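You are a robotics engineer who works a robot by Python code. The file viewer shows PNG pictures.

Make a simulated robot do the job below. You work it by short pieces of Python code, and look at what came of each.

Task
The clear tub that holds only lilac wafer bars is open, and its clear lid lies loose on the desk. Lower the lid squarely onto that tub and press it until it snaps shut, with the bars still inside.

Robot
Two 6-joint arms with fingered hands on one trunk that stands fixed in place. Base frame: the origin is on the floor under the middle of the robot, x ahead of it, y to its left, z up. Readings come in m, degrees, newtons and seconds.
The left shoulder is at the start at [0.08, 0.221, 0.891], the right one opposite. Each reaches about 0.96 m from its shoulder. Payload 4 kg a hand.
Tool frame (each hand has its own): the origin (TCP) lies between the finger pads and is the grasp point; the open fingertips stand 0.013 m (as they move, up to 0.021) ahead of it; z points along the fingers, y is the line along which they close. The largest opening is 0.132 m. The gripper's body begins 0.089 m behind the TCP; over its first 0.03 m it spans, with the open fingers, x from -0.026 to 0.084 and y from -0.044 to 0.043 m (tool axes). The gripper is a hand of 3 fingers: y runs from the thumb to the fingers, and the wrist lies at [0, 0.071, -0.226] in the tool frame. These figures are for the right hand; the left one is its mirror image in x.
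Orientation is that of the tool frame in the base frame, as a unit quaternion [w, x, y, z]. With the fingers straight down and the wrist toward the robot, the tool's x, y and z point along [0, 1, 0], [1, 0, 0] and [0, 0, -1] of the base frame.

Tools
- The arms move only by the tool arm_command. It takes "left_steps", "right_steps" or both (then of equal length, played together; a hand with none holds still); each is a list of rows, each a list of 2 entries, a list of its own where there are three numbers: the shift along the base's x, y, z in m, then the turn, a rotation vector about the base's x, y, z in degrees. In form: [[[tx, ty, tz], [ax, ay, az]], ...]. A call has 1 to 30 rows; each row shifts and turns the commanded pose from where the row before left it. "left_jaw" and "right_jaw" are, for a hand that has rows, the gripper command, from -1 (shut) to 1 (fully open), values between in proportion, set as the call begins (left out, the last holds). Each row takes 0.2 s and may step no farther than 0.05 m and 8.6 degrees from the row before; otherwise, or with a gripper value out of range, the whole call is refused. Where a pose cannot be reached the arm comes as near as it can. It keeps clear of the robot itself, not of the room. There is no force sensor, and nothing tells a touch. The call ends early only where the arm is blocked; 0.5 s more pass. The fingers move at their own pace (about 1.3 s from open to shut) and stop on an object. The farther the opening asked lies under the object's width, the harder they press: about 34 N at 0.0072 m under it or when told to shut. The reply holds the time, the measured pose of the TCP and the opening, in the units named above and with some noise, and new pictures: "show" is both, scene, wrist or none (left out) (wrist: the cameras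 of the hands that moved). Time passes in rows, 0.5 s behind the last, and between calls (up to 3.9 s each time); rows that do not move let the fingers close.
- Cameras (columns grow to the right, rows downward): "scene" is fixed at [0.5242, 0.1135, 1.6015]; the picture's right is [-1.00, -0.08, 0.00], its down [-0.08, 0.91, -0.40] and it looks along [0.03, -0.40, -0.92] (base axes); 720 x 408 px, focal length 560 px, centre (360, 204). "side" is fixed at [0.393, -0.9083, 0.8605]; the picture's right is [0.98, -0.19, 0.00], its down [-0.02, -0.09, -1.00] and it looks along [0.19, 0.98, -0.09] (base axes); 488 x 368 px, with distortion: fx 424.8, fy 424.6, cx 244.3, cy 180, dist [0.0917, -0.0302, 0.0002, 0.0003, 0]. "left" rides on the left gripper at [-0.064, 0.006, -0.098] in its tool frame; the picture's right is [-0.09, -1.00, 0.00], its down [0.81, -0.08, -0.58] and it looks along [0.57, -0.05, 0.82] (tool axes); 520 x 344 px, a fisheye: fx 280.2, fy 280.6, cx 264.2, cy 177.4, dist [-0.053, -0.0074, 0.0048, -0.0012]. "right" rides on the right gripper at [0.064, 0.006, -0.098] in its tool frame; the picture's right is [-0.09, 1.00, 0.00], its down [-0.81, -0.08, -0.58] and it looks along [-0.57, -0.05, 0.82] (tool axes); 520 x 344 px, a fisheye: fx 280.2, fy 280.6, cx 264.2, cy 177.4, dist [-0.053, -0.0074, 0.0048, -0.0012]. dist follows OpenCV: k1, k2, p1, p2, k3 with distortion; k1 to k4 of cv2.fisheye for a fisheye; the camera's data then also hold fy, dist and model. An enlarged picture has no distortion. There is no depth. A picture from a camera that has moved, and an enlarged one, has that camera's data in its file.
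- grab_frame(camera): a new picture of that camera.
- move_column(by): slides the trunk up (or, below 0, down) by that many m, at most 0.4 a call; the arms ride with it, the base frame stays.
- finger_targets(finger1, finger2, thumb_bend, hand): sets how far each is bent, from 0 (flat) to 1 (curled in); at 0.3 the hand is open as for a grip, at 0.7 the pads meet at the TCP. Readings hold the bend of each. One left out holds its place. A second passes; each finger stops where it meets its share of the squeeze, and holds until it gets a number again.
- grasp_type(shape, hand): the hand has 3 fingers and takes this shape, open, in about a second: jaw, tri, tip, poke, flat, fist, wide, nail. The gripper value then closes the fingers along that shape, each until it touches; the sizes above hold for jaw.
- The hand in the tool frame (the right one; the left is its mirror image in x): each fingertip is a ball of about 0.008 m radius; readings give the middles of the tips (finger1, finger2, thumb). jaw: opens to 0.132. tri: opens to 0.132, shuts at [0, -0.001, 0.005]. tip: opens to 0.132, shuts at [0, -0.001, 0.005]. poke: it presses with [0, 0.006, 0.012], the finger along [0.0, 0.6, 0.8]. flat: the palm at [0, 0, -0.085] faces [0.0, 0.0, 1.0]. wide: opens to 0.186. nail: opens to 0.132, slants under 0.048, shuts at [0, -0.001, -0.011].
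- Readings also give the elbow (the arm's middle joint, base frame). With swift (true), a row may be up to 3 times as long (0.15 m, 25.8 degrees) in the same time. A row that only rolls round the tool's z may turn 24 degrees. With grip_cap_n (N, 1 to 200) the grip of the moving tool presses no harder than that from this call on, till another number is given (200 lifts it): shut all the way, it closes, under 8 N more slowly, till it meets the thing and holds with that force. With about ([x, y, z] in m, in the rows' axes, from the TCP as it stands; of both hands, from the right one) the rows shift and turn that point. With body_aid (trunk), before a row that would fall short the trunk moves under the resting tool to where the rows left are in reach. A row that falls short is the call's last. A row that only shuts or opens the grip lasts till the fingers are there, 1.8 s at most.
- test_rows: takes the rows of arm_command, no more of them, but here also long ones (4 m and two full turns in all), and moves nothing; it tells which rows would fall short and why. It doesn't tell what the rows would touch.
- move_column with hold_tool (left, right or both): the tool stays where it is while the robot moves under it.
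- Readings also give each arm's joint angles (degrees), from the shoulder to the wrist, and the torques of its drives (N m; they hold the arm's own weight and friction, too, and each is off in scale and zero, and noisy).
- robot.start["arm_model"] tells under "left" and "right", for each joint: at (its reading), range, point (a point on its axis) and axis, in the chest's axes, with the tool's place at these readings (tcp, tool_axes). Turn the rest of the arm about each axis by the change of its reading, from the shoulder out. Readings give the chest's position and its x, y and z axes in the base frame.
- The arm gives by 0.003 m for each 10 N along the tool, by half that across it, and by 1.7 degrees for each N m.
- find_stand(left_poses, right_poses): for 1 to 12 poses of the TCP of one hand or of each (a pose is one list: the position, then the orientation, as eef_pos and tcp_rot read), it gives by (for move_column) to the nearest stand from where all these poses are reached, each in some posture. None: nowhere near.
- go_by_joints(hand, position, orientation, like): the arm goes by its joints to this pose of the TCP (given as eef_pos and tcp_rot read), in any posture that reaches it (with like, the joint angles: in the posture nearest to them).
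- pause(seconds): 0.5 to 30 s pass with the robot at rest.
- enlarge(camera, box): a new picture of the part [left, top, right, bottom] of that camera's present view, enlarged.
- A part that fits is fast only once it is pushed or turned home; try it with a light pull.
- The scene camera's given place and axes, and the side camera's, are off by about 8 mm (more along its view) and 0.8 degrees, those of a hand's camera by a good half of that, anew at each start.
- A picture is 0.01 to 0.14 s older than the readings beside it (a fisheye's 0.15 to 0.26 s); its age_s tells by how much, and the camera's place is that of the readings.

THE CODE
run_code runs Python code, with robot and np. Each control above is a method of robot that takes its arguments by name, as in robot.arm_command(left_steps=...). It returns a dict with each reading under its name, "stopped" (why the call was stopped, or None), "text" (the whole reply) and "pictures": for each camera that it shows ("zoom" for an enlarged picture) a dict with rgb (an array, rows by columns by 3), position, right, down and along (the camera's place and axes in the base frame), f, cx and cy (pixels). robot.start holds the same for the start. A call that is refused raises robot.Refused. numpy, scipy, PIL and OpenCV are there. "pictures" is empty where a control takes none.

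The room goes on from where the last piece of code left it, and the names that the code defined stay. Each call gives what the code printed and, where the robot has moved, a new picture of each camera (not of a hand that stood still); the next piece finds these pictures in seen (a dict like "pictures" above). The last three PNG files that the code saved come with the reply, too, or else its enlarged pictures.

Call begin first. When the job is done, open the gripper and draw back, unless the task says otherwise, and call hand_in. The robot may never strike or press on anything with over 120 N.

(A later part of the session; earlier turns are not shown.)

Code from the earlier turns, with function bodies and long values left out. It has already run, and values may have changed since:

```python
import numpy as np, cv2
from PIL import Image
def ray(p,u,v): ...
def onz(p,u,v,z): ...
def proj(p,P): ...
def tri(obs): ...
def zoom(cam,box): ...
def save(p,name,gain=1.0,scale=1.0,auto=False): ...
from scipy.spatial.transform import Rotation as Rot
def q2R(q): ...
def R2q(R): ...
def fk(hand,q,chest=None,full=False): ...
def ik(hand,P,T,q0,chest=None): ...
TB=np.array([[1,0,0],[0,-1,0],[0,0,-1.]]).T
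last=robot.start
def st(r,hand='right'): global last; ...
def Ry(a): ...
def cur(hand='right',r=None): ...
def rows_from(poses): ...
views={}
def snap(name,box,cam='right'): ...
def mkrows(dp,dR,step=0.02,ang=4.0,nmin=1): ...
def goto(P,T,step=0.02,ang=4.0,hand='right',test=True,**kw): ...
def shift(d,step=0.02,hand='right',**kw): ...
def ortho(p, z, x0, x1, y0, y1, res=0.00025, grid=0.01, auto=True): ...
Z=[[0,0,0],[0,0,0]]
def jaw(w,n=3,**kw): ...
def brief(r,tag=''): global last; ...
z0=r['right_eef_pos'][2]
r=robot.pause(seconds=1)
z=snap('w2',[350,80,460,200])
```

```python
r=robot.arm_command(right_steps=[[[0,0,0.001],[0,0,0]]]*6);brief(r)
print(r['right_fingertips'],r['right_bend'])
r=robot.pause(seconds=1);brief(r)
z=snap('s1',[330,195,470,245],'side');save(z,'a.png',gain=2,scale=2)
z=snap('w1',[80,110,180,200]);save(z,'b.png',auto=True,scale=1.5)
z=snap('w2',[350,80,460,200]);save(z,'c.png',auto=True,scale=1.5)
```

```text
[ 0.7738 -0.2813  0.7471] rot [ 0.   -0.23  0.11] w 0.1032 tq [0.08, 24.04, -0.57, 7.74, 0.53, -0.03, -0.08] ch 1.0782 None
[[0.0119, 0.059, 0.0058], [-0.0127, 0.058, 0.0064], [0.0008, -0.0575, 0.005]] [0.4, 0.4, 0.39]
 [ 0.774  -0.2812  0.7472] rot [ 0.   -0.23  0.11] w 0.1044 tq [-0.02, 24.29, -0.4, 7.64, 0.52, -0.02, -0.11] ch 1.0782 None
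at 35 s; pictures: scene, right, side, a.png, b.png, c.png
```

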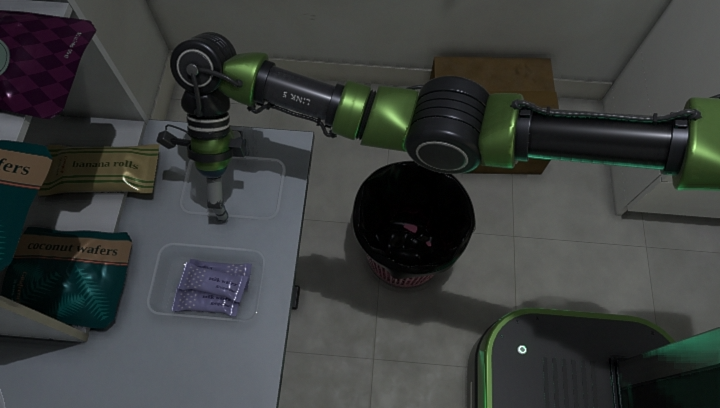

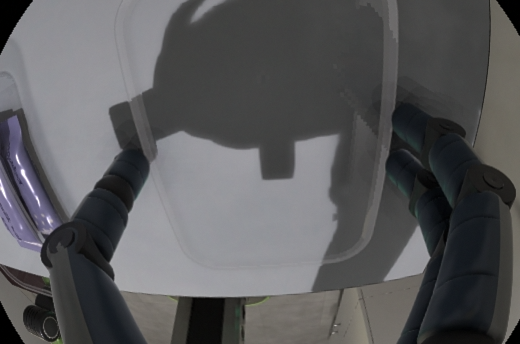

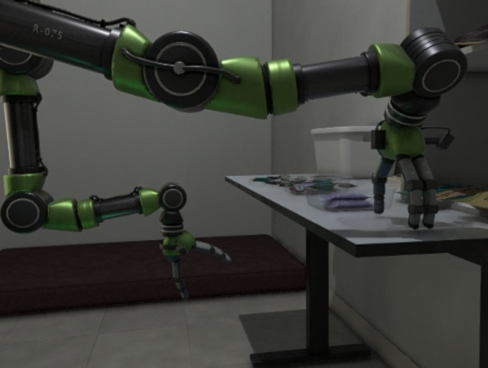

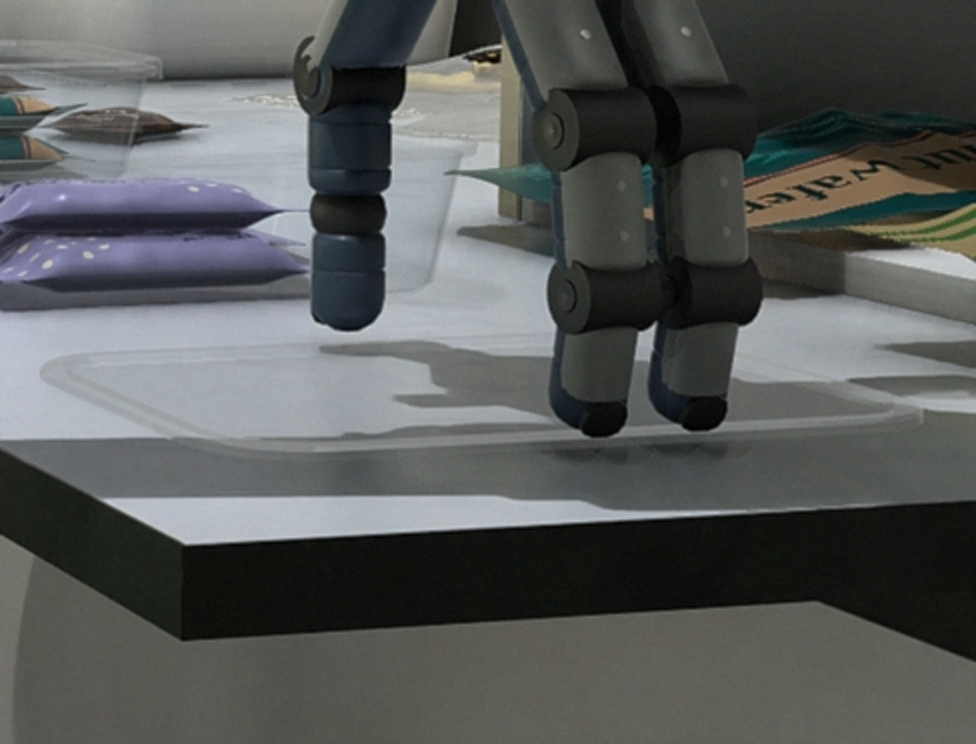

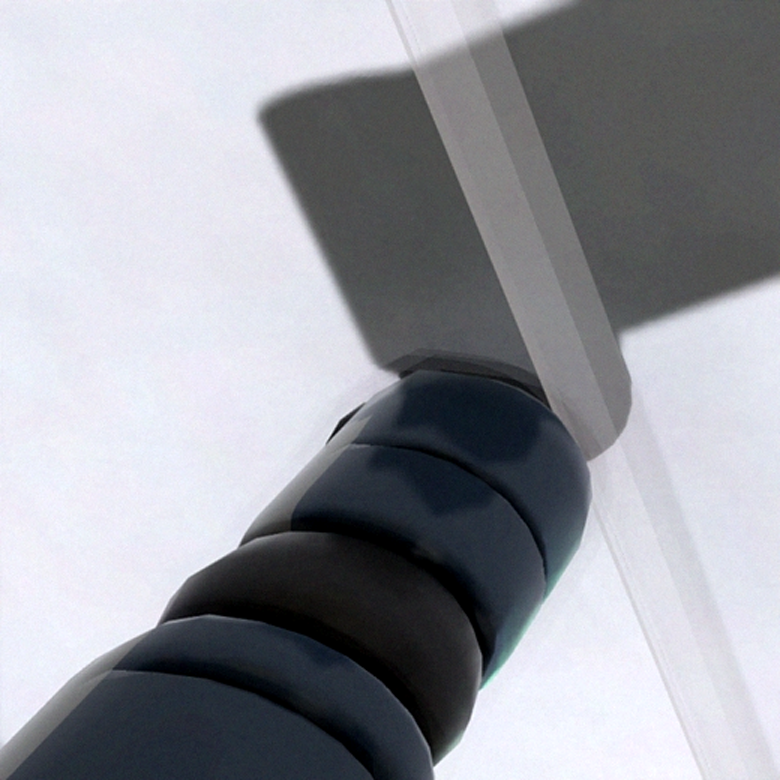

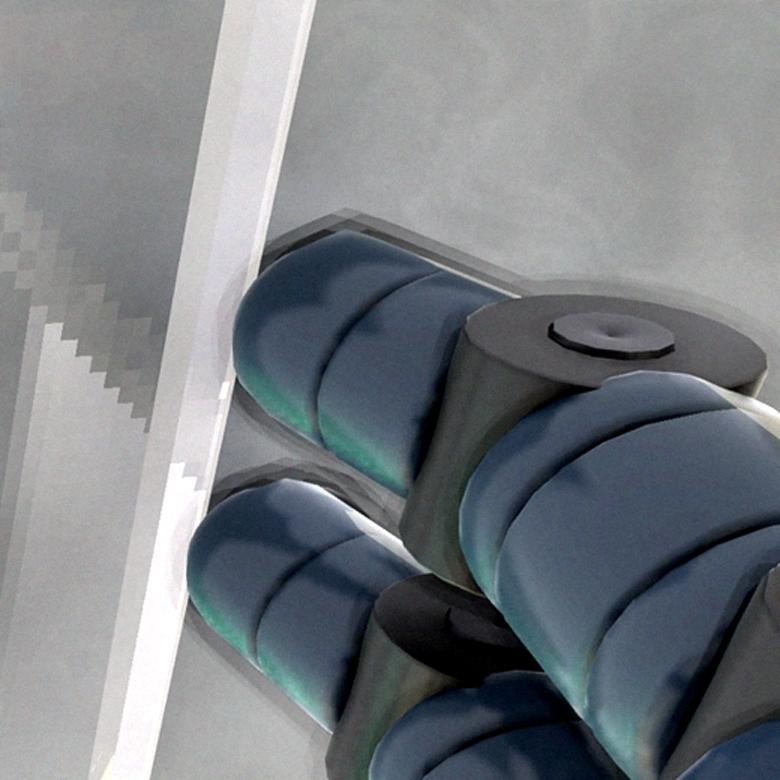

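```python
r=robot.arm_command(right_steps=[[[0,0,0.005],[0,0,0]]]*3);brief(r)
for cz in (1.08,1.13,1.18,1.23,1.28,1.33):
    out=[]
    for P in ([0.79,-0.281,0.745],[0.76,-0.281,0.745],[0.72,-0.281,0.745],[0.68,-0.281,0.745],[0.62,-0.281,0.735],[0.62,-0.281,0.80],[0.72,-0.281,0.81],[0.72,-0.10,0.81],[0.72,-0.10,0.78],[0.773,-0.10,0.785]):
        q,e=ik('right',np.array(P),TB,[11,50,0,60,-138,100,-90],[0.002,0,cz]);out.append('%3d/%3d%s'%(q[3],q[5],' ' if e<1e-3 else 'X'))
    print(cz,out)
print(onz(views['E1'],637/2,605/2,0.730),onz(views['E1'],1/2,644/2,0.730), onz(views['L2'],820/2,855/2,0.730),onz(views['L2'],160/2,899/2,0.730))
Image.fromarray(np.hstack([ortho(views[k],0.734,0.62,0.88,-0.36,-0.2) for k in ('L1','L2')])).save('c.png')
```

```text
[ 0.7713 -0.2807  0.7635] rot [ 0.   -0.23  0.11] w 0.1044 tq [-0.43, 24.36, -0.42, 7.56, 0.48, -0.1, -0.16] ch 1.0782 None
1.08 [' 12/ 92X', ' 38/105 ', ' 58/113 ', ' 75/114X', ' 95/114X', '100/114X', ' 64/114X', ' 65/110 ', ' 64/107 ', ' 40/ 99 ']
1.13 [' 12/ 87X', ' 30/ 99 ', ' 54/108 ', ' 68/114 ', ' 88/114X', ' 96/114X', ' 59/114 ', ' 63/106 ', ' 61/103 ', ' 35/ 94 ']
1.18 [' 12/ 82X', ' 12/ 88X', ' 47/102 ', ' 63/108 ', ' 80/114 ', ' 90/114X', ' 55/110 ', ' 60/101 ', ' 57/ 98 ', ' 25/ 87 ']
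1.23 [' 12/ 75X', ' 12/ 81X', ' 37/ 95 ', ' 56/103 ', ' 74/108 ', ' 82/114X', ' 49/104 ', ' 54/ 96 ', ' 50/ 92 ', ' 12/ 76X']
1.28 [' 12/ 68X', ' 12/ 74X', ' 12/ 82X', ' 46/ 96 ', ' 66/102 ', ' 76/110 ', ' 40/ 98 ', ' 47/ 90 ', ' 40/ 85 ', ' 12/ 70X']
1.33 [' 12/ 60X', ' 12/ 66X', ' 12/ 73X', ' 29/ 86 ', ' 56/ 95 ', ' 68/104 ', ' 23/ 88 ', ' 34/ 82 ', ' 17/ 73 ', ' 12/ 62X']
[ 0.64367095 -0.40447098  0.73      ] [ 0.64315136 -0.33065405  0.73      ] [ 0.6459053  -0.40283771  0.73      ] [ 0.64324554 -0.12571116  0.73      ]
at 36 s; pictures: scene, right, side, c.png
```

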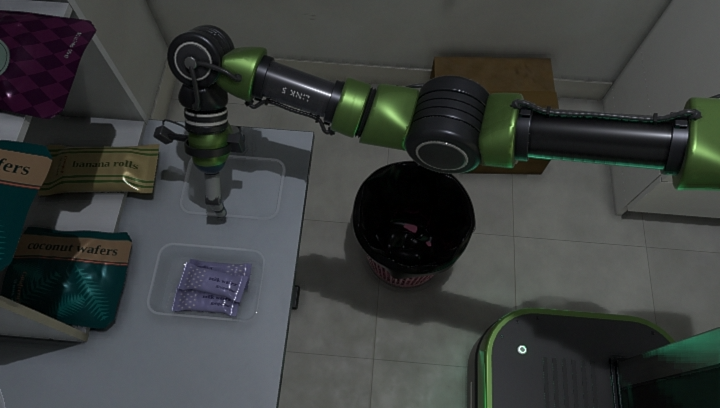

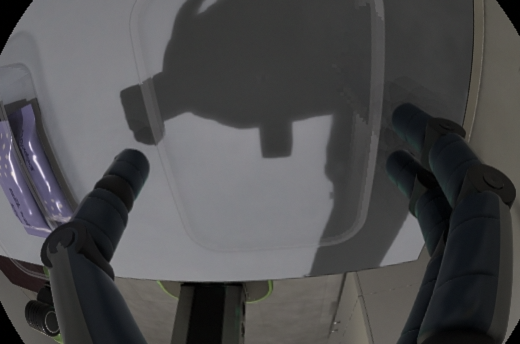

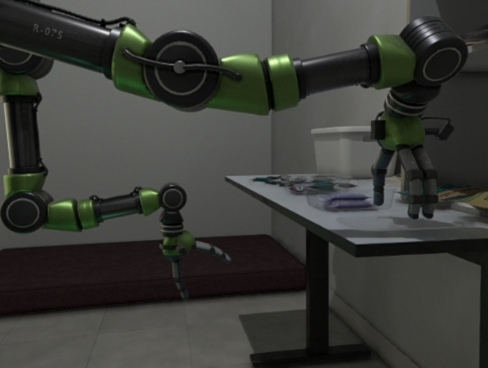

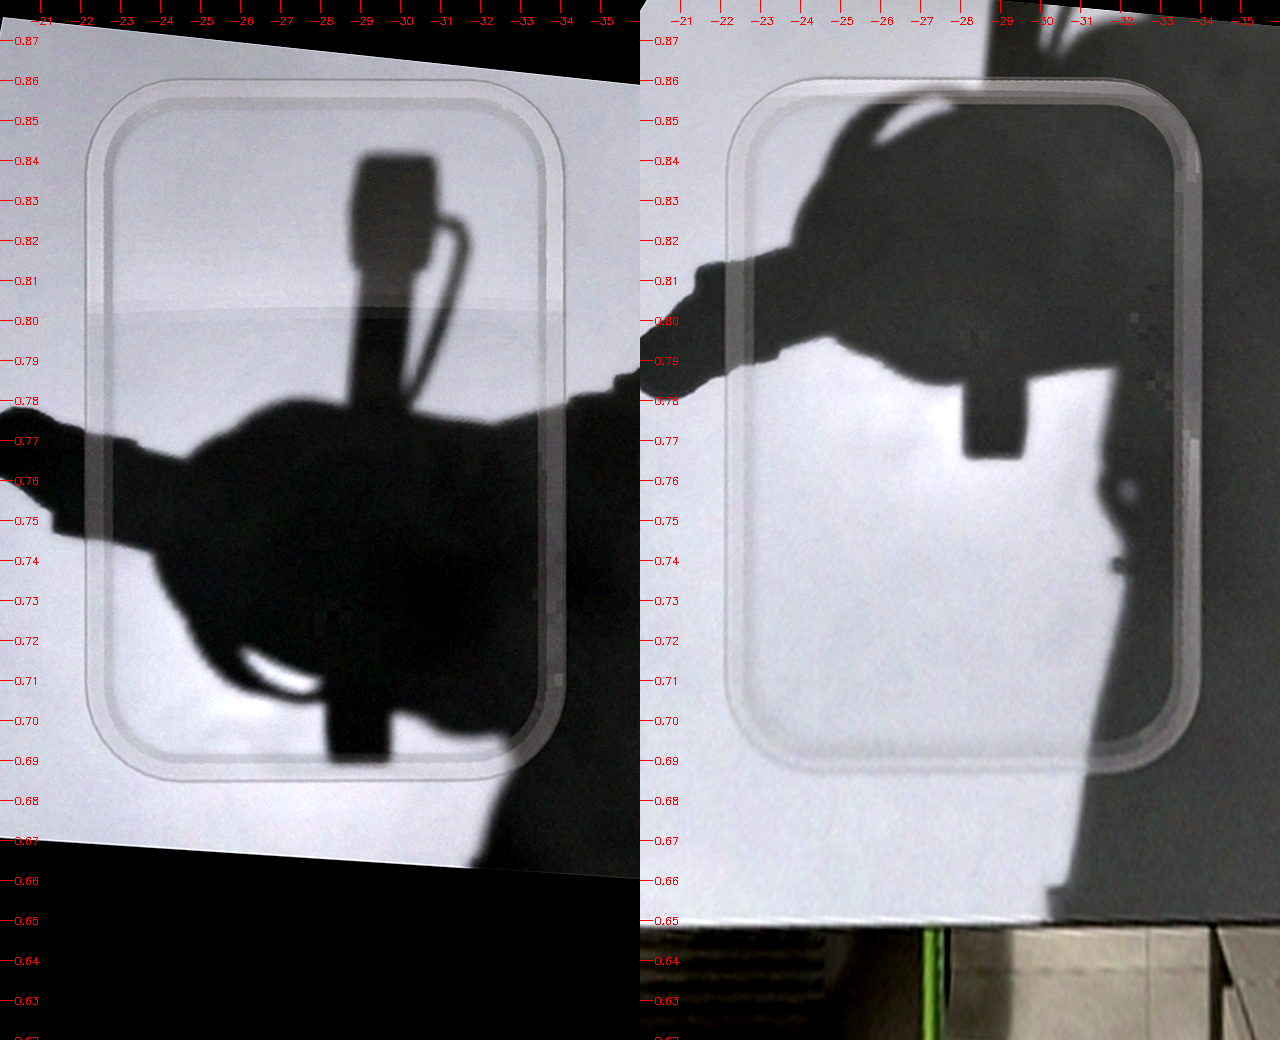

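```python
r=robot.arm_command(right_steps=[[[-0.003,0,0],[0,0,0]]]*5,right_jaw=0.1);brief(r)
r=robot.move_column(by=0.07,hold_tool='right');brief(r)
print(r['right_fingertips'],r['right_joint angles'],r['left_eef_pos'])
p,t=cur()
r=robot.arm_command(right_steps=mkrows(np.array([0,0,0.753-p[2]]),np.eye(3),0.004));brief(r)
tq0=np.array(r['right_joint torques'])
def touchdown(maxn,step=0.001,thr=1.9,base=None):
    b=np.array(last['right_joint torques']) if base is None else base
    for i in range(maxn):
        r=robot.arm_command(right_steps=[[[0,0,-step],[0,0,0]]]);brief(r,i)
        d=b-np.array(r['right_joint torques'])
        F=(d[1]*0.68/0.3**2+d[3]*0.32/0.17**2)/((0.68/0.3)**2+(0.32/0.17)**2)
        print('     F~',round(F,1))
        if F>thr: break
    return r
r=touchdown(11)
z=snap('s1',[330,195,470,245],'side');save(z,'a.png',gain=2,scale=2)
```

```text
[ 0.7581 -0.2797  0.762 ] rot [ 0.   -0.34  0.11] w 0.0717 tq [0.01, 23.3, -0.48, 7.72, 0.58, 0.04, -0.06] ch 1.0782 None
 [ 0.758  -0.2808  0.7621] rot [ 0.   -0.23  0.11] w 0.0721 tq [-0.14, 23.07, -0.47, 7.9, 0.61, 0.1, -0.05] ch 1.1494 None
[[0.0115, 0.0438, 0.0047], [-0.0121, 0.0433, 0.005], [0.0006, -0.0452, 0.0033]] [10.9, 59.6, 0.0, 36.3, -139.9, 101.3, -94.8] [0.5072, 0.2212, 0.5719]
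 [ 0.758  -0.2812  0.7529] rot [ 0.   -0.23  0.11] w 0.0721 tq [0.18, 23.65, -0.39, 7.55, 0.48, -0.06, -0.13] ch 1.1493 None
0 [ 0.7592 -0.2809  0.7524] rot [ 0.   -0.23  0.11] w 0.0721 tq [-0.38, 23.87, -0.5, 7.46, 0.45, -0.06, -0.14] ch 1.1493 None
     F~ -0.1
1 [ 0.759  -0.2821  0.7505] rot [ 0.   -0.23  0.11] w 0.0721 tq [0.08, 23.44, -0.47, 7.39, 0.48, -0.07, -0.16] ch 1.1493 None
     F~ 0.4
2 [ 0.759  -0.2811  0.7507] rot [ 0.   -0.23  0.11] w 0.0721 tq [-0.14, 23.06, -0.48, 7.92, 0.53, 0.0, -0.09] ch 1.1493 None
     F~ 0.0
3 [ 0.7594 -0.2806  0.7504] rot [ 0.   -0.23  0.11] w 0.0721 tq [-0.22, 23.84, -0.44, 7.27, 0.46, -0.06, -0.15] ch 1.1493 None
     F~ 0.2
4 [ 0.7585 -0.2799  0.7501] rot [ 0.   -0.23  0.11] w 0.0721 tq [-0.13, 23.13, -0.54, 7.86, 0.53, 0.02, -0.06] ch 1.1493 None
     F~ 0.1
5 [ 0.7598 -0.2803  0.7483] rot [ 0.   -0.23  0.11] w 0.0721 tq [-0.41, 23.5, -0.42, 7.43, 0.61, 0.06, -0.08] ch 1.1493 None
     F~ 0.3
6 [ 0.7599 -0.2798  0.7481] rot [ 0.   -0.23  0.11] w 0.0721 tq [-0.38, 23.31, -0.42, 7.48, 0.44, -0.04, -0.16] ch 1.1494 None
     F~ 0.4
7 [ 0.7582 -0.2809  0.7473] rot [-0.11 -0.34  0.11] w 0.0721 tq [0.18, 21.72, -0.43, 6.64, 0.31, 0.17, 0.0] ch 1.1494 None
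     F~ 2.8
at 45 s; pictures: scene, right, left, side, a.png
```

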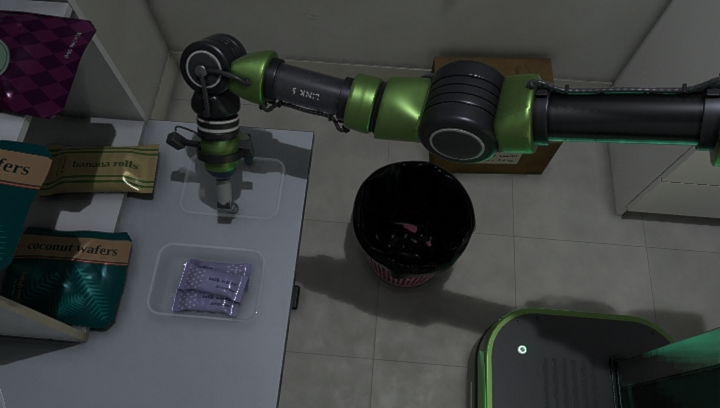

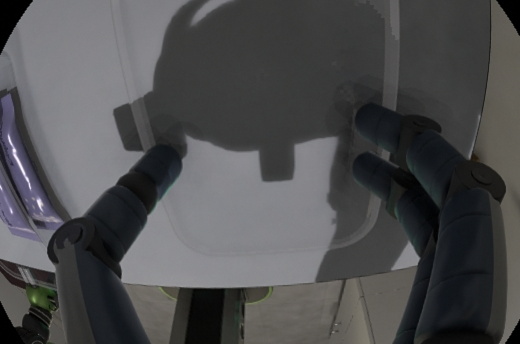

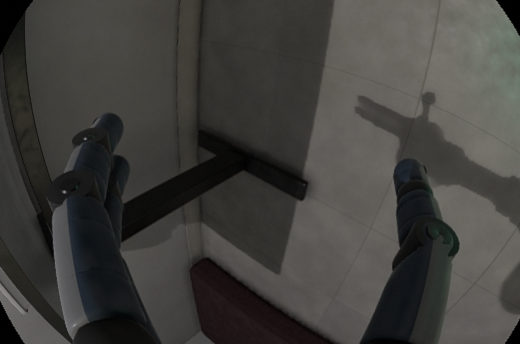

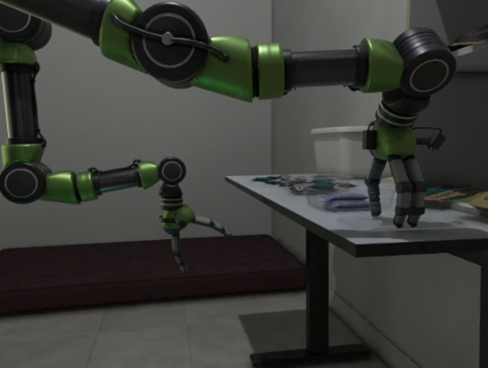

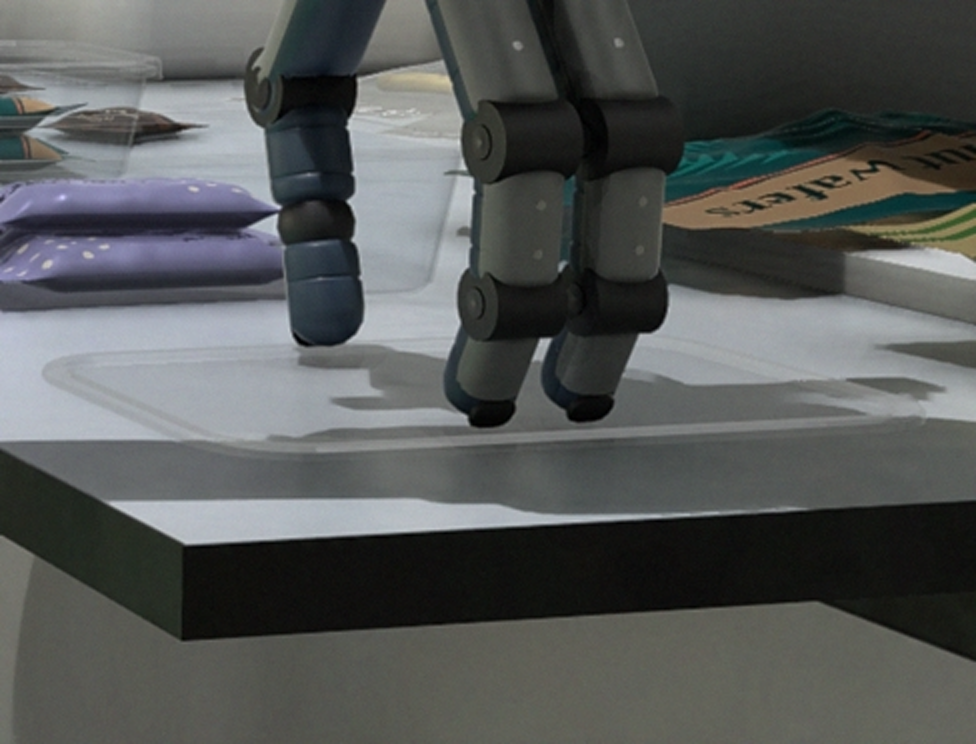

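```python
r=robot.arm_command(right_steps=[[[0,0,-0.0015],[0,0,0]]]);brief(r)
r=robot.arm_command(right_steps=[[[-0.0025,0,0],[0,0,0]]]*10);brief(r)
z=snap('s1',[310,195,470,255],'side');save(z,'a.png',gain=2,scale=2)
z=snap('L3',[100,0,440,300]);Image.fromarray(ortho(z,0.734,0.60,0.86,-0.36,-0.2)).save('c.png')
```

```text
[ 0.7584 -0.2809  0.7471] rot [-0.23 -0.34  0.11] w 0.0723 tq [0.76, 20.43, -0.47, 6.14, 0.3, 0.03, -0.06] ch 1.1485 None
 [ 0.7351 -0.2803  0.7482] rot [-0.34 -0.34  0.  ] w 0.0722 tq [0.39, 18.38, -0.47, 5.91, 0.3, 0.17, 0.01] ch 1.1485 None
at 48 s; pictures: scene, right, side, a.png, c.png
```

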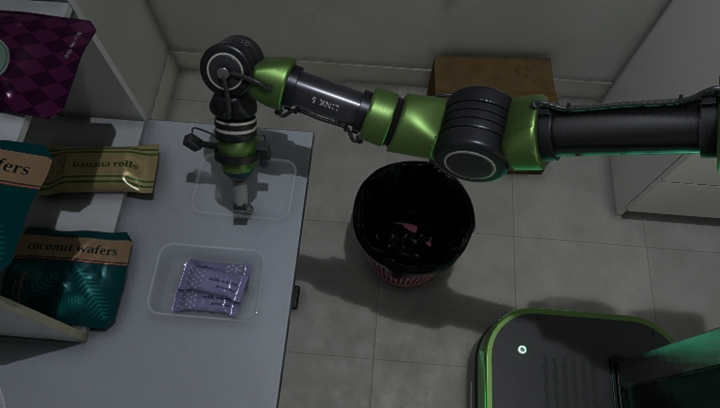

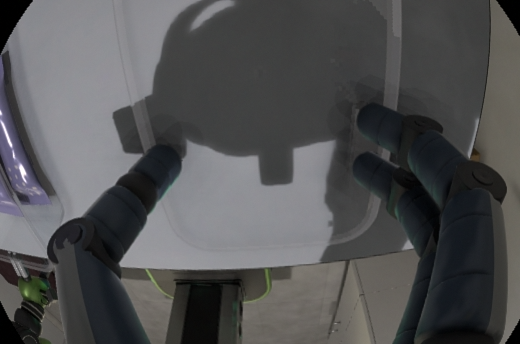

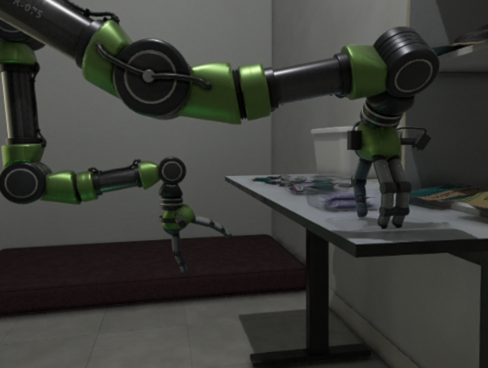

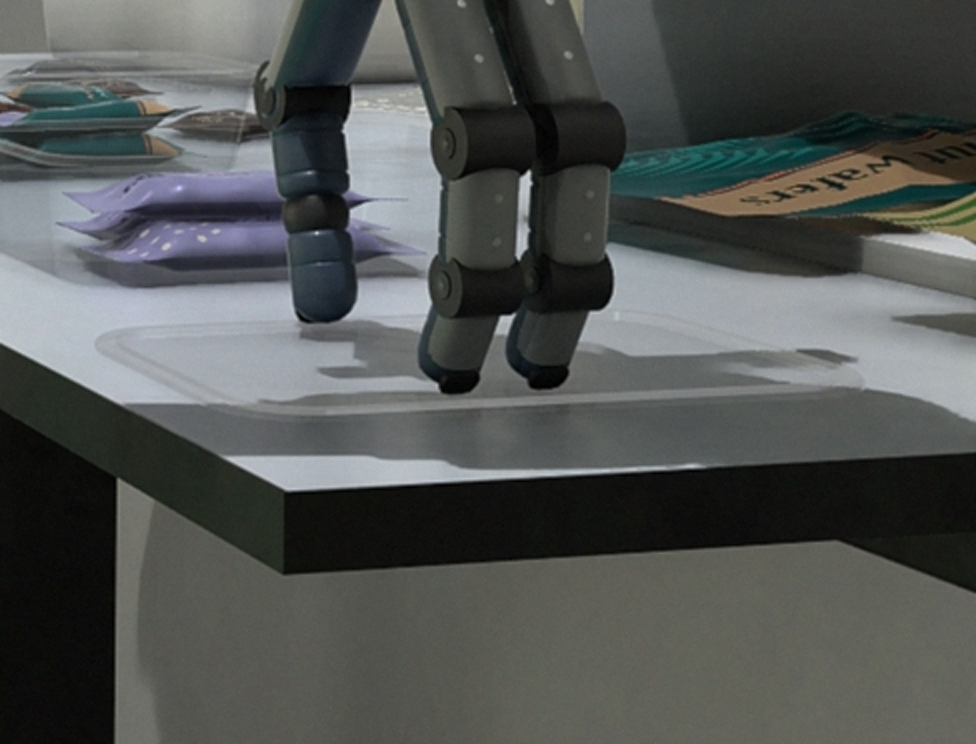

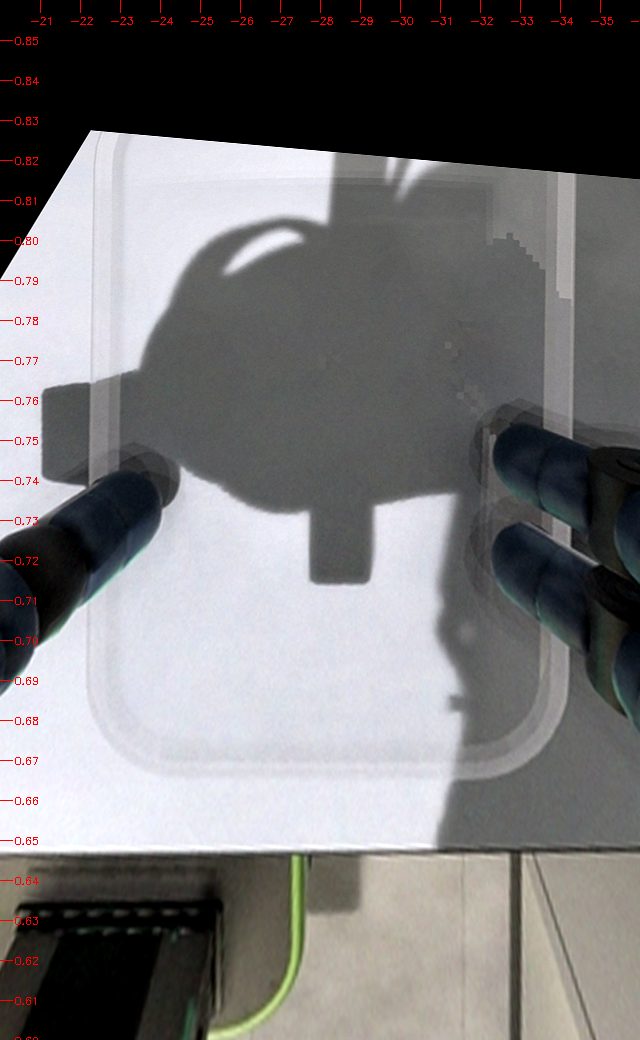

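```python
r=robot.arm_command(right_steps=[[[-0.003,0,0],[0,0,0]]]*10);brief(r)
r=robot.arm_command(right_steps=[[[0,0,0.002],[0,0,0]]]*3+[[[0,0,0.005],[0,0,0]]]*2);brief(r)
r=robot.arm_command(right_steps=[[[0.009,0,0],[0,0,0]]]*5);brief(r)
z=snap('L4',[100,0,440,300]);Image.fromarray(ortho(z,0.734,0.58,0.84,-0.36,-0.2)).save('c.png')
z=snap('s1',[290,195,470,260],'side');save(z,'a.png',gain=2,scale=2)
```

```text
[ 0.7035 -0.279   0.7476] rot [-0.34 -0.46  0.23] w 0.0722 tq [0.29, 17.15, -0.53, 6.02, 0.3, 0.29, 0.08] ch 1.1485 None
 [ 0.7029 -0.2805  0.7599] rot [ 0.   -0.34 -0.11] w 0.072 tq [0.4, 20.59, -0.46, 7.78, 0.58, 0.02, -0.07] ch 1.1484 None
 [ 0.7473 -0.2797  0.7605] rot [ 0.   -0.11  0.  ] w 0.072 tq [-0.17, 23.24, -0.46, 7.48, 0.46, -0.09, -0.14] ch 1.1496 None
at 53 s; pictures: scene, right, side, c.png, a.png
```

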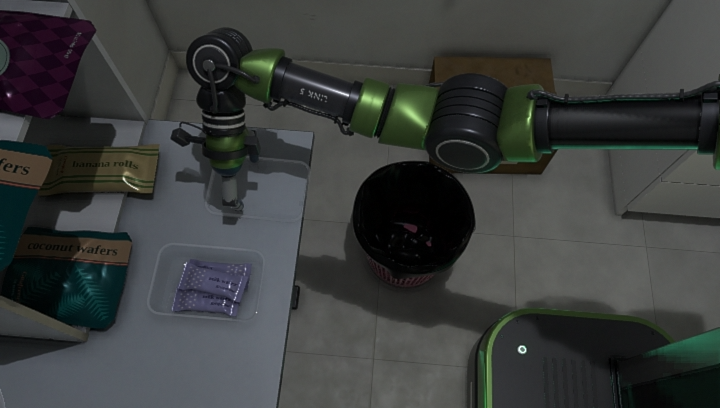

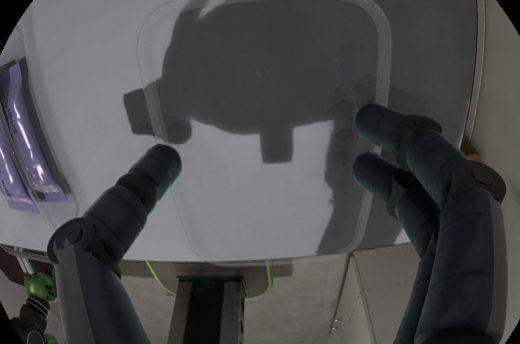

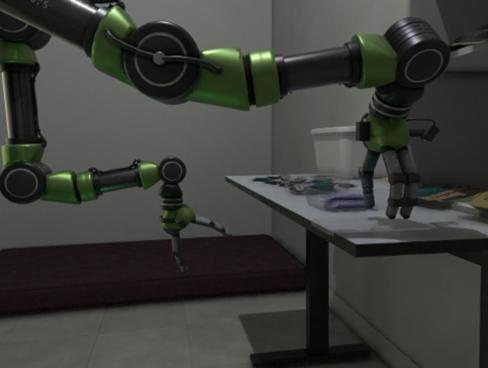

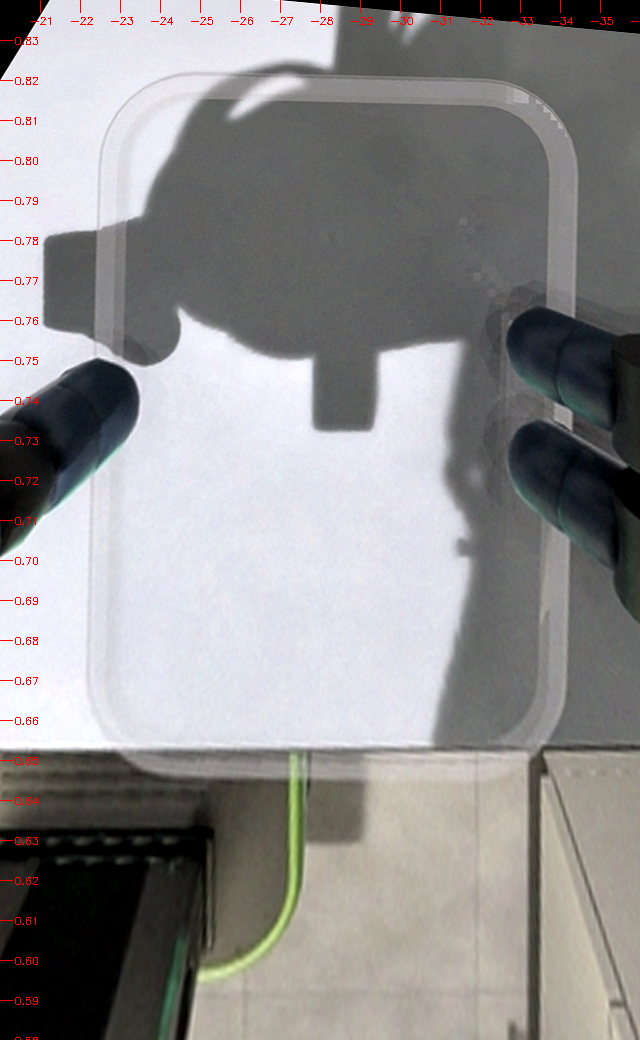

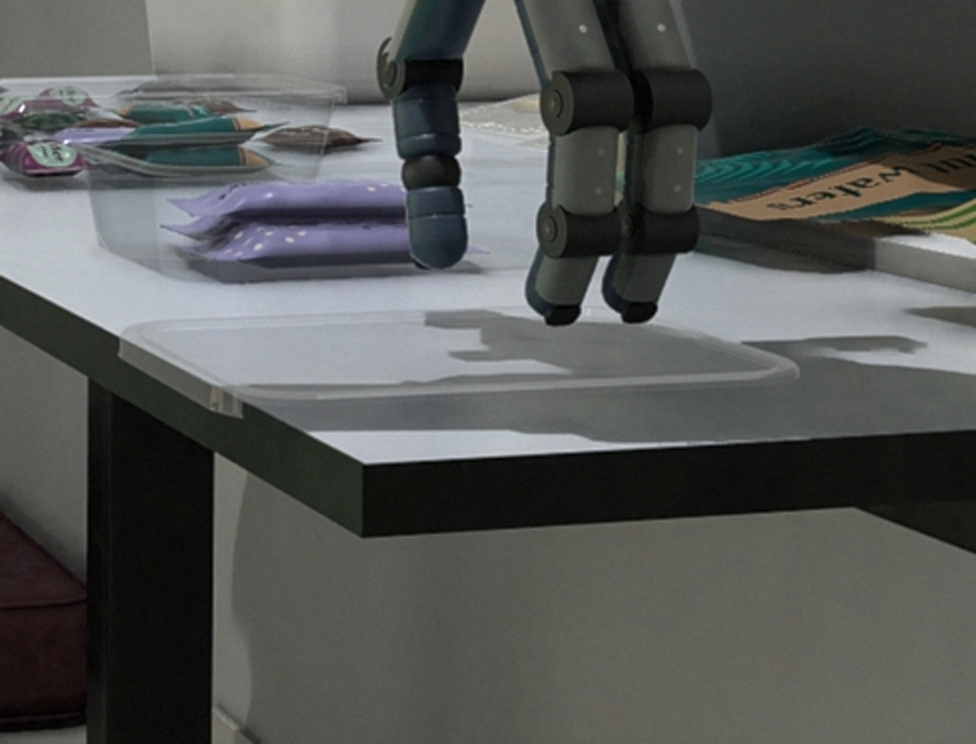

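```python
r=robot.arm_command(right_steps=[[[0,-0.0007,-0.0035],[0,0,0]]]*3);brief(r)
r=touchdown(6,thr=2.5)
r=robot.arm_command(right_steps=[[[-0.003,0,0],[0,0,0]]]*15);brief(r)
z=snap('L5',[100,0,440,300]);Image.fromarray(ortho(z,0.734,0.56,0.82,-0.36,-0.2)).save('c.png')
z=snap('s1',[280,195,460,260],'side');save(z,'a.png',gain=2,scale=2)
```

```text
[ 0.7482 -0.2827  0.7505] rot [ 0.   -0.23  0.  ] w 0.072 tq [0.28, 22.58, -0.39, 7.47, 0.47, -0.07, -0.15] ch 1.1496 None
0 [ 0.7481 -0.2828  0.749 ] rot [ 0.   -0.23  0.  ] w 0.072 tq [-0.27, 23.55, -0.47, 7.41, 0.46, -0.09, -0.14] ch 1.1496 None
     F~ -0.8
1 [ 0.7487 -0.2833  0.7467] rot [ 0.   -0.23  0.  ] w 0.072 tq [0.38, 23.5, -0.47, 7.42, 0.48, -0.08, -0.14] ch 1.1496 None
     F~ -0.7
2 [ 0.7483 -0.2822  0.7468] rot [ 0.   -0.23  0.  ] w 0.072 tq [-0.42, 23.06, -0.45, 7.36, 0.45, -0.09, -0.11] ch 1.1497 None
     F~ -0.3
3 [ 0.7481 -0.2824  0.7466] rot [ 0.   -0.34  0.  ] w 0.0719 tq [0.51, 21.75, -0.44, 7.22, 0.35, 0.13, -0.04] ch 1.1497 None
     F~ 1.0
4 [ 0.748  -0.2822  0.7464] rot [-0.23 -0.34  0.11] w 0.0724 tq [-0.26, 20.42, -0.38, 5.84, 0.29, -0.1, -0.12] ch 1.1499 None
     F~ 4.0
 [ 0.7044 -0.2811  0.7472] rot [-0.23 -0.57  0.23] w 0.0723 tq [0.66, 17.82, -0.42, 6.17, 0.32, 0.18, 0.0] ch 1.1499 None
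at 59 s; pictures: scene, right, side, c.png, a.png
```

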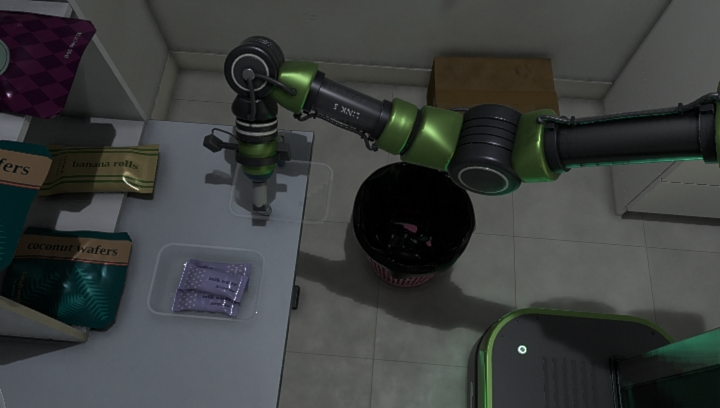

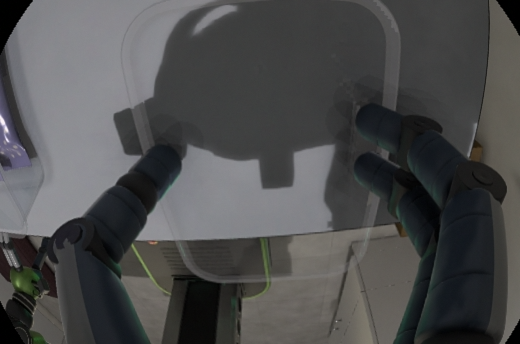

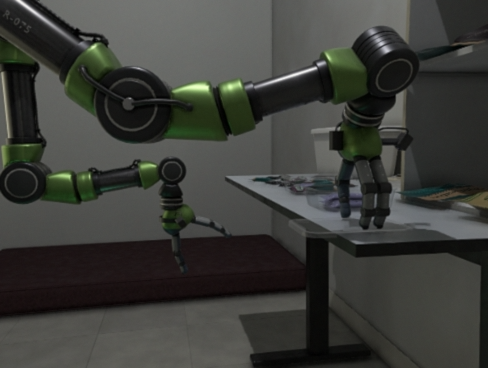

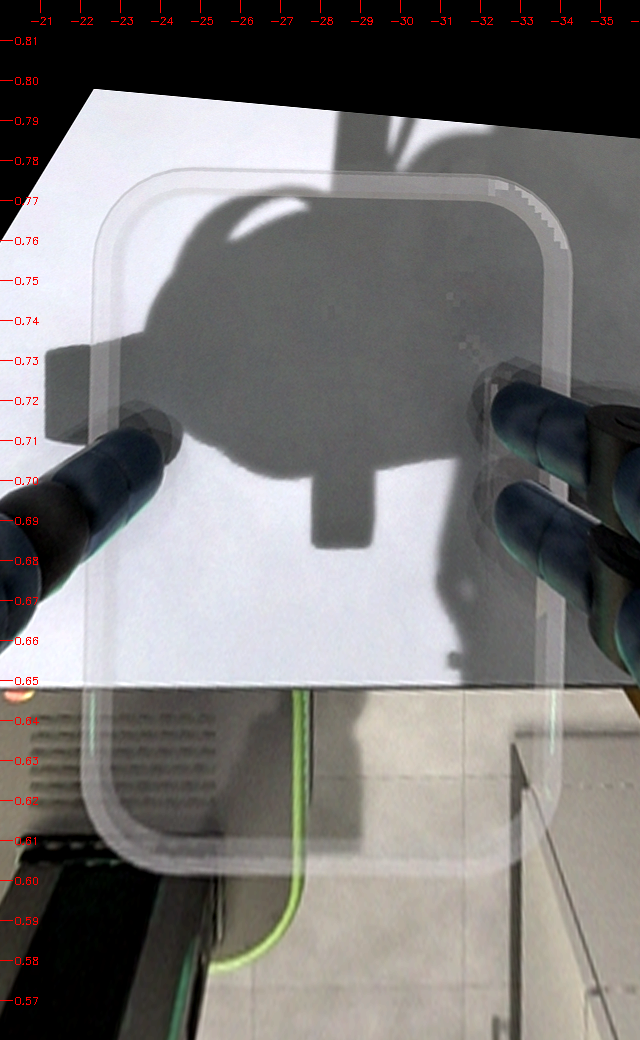

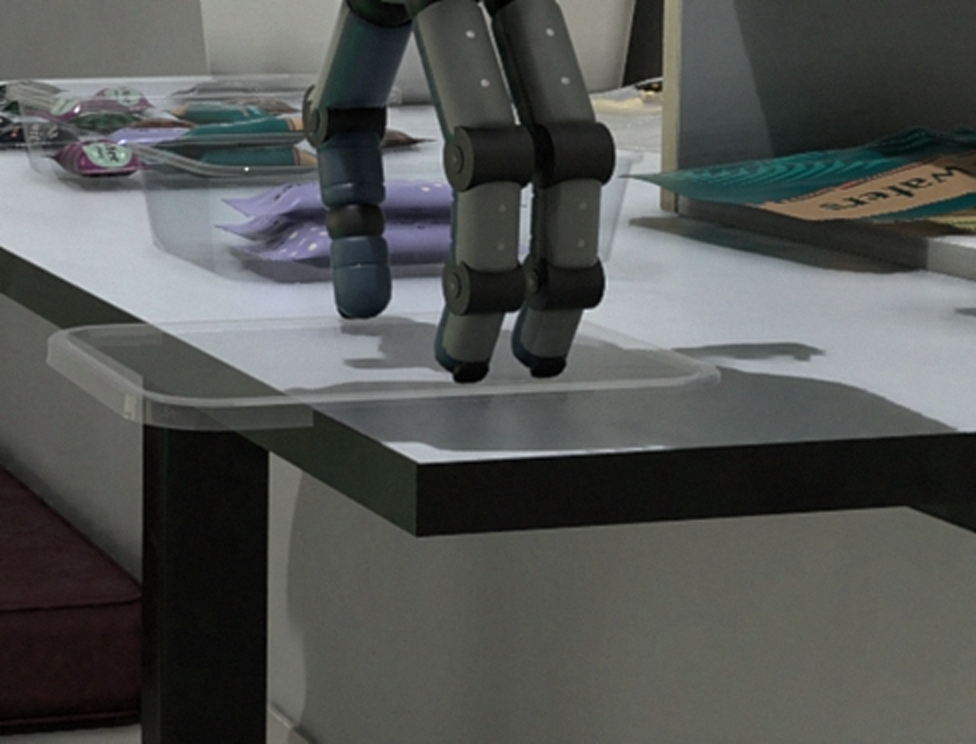

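```python
r=robot.arm_command(right_steps=[[[-0.003,0,0],[0,0,0]]]*7);brief(r);print(r['right_joint angles'])
r=robot.arm_command(right_steps=[[[0,0,0.0015],[0,0,0]]]*4+[[[0,0,0.005],[0,0,0]]]*2);brief(r)
z=snap('L6',[100,0,440,300]);Image.fromarray(ortho(z,0.734,0.54,0.80,-0.36,-0.2)).save('c.png')
z=snap('s1',[270,195,450,260],'side');save(z,'a.png',gain=2,scale=2)
```

```text
[ 0.6822 -0.2836  0.7472] rot [ 0.   -0.23  0.11] w 0.0721 tq [-0.14, 17.7, -0.38, 6.14, 0.19, 0.12, -0.01] ch 1.1499 None
[12.4, 41.8, 0.0, 67.8, -137.3, 112.4, -86.6]
 [ 0.6819 -0.2822  0.7604] rot [ 0.11 -0.11  0.11] w 0.0724 tq [0.45, 20.15, -0.46, 7.78, 0.51, 0.02, -0.13] ch 1.1498 None
at 63 s; pictures: scene, right, side, c.png, a.png
```

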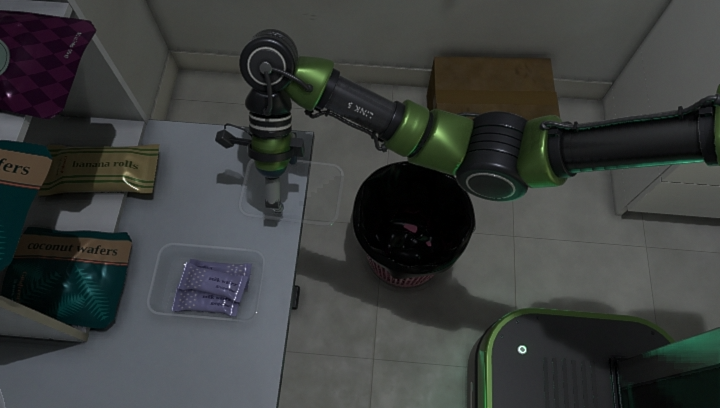

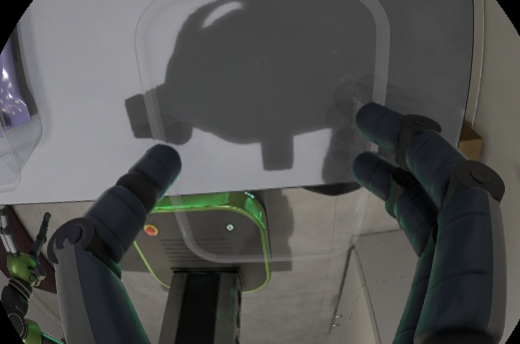

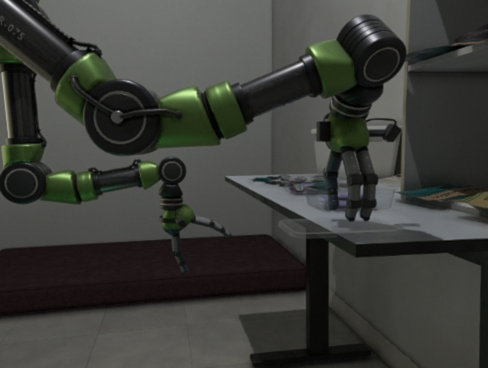

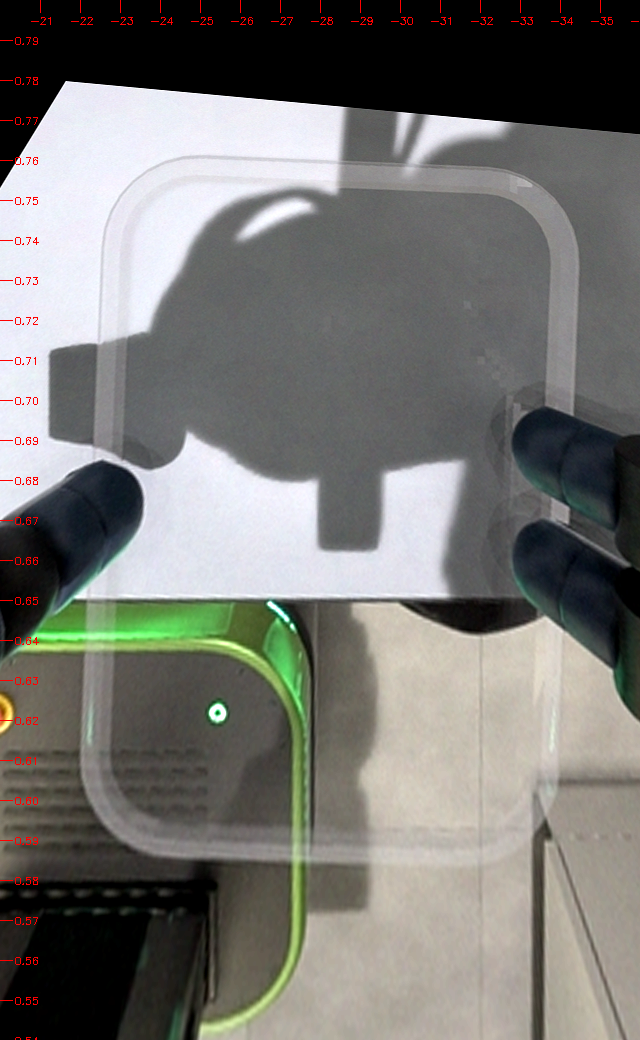

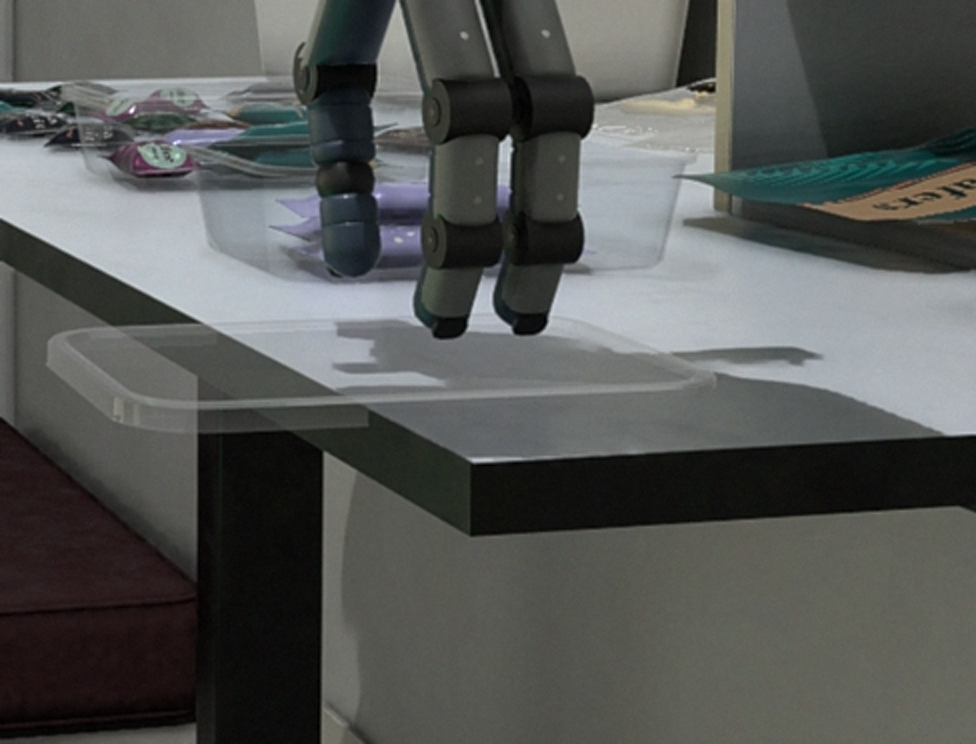

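```python
def Rz(a): return Rot.from_rotvec([0,0,np.radians(a)]).as_matrix()
r=robot.arm_command(right_steps=[[[0,0,0.002],[0,0,0]]]*3,right_jaw=1.0);brief(r)
r=robot.move_column(by=0.11,hold_tool='right');brief(r)
print(r['right_joint angles'],r['left_eef_pos'])
def avgpose(n=4):
    ps=[];Rs=[]
    for i in range(n):
        r=robot.pause(seconds=0.5);p,t=cur('right',r);ps.append(p);Rs.append(t)
    global last; last=r
    return np.mean(ps,0),Rot.from_matrix(np.array(Rs)).mean().as_matrix()
r=goto([0.623,-0.2805,0.762],Rz(-2.1)@TB,step=0.008);brief(r)
z=snap('L7',[100,0,440,300]);Image.fromarray(ortho(z,0.734,0.54,0.76,-0.37,-0.19)).save('c.png')
z=snap('s1',[270,195,450,260],'side');save(z,'a.png',gain=2,scale=2)
```

```text
[ 0.6823 -0.282   0.7676] rot [ 0.11 -0.11  0.11] w 0.131 tq [0.08, 20.68, -0.3, 7.58, 0.55, 0.0, -0.08] ch 1.1498 None
 [ 0.6826 -0.2822  0.7671] rot [ 0.11 -0.11  0.11] w 0.131 tq [0.08, 19.28, -0.49, 7.88, 0.56, 0.11, -0.05] ch 1.261 None
[12.5, 39.7, 0.0, 56.2, -140.0, 102.2, -96.0] [0.5073, 0.222, 0.6825]
t 69.4 stopped None right [ 0.6219 -0.282   0.7617] [ 0.     1.    -0.017  0.001] w 0.131 q [13.7, 28.3, 0.0, 74.7, -138.7, 107.2, -90.7] chest z 1.261
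 [ 0.6219 -0.282   0.7617] rot [ 0.   -0.11 -1.95] w 0.131 tq [0.14, 17.18, -0.51, 7.43, 0.49, -0.1, -0.13] ch 1.261 None
at 69 s; pictures: scene, right, left, side, c.png, a.png
```

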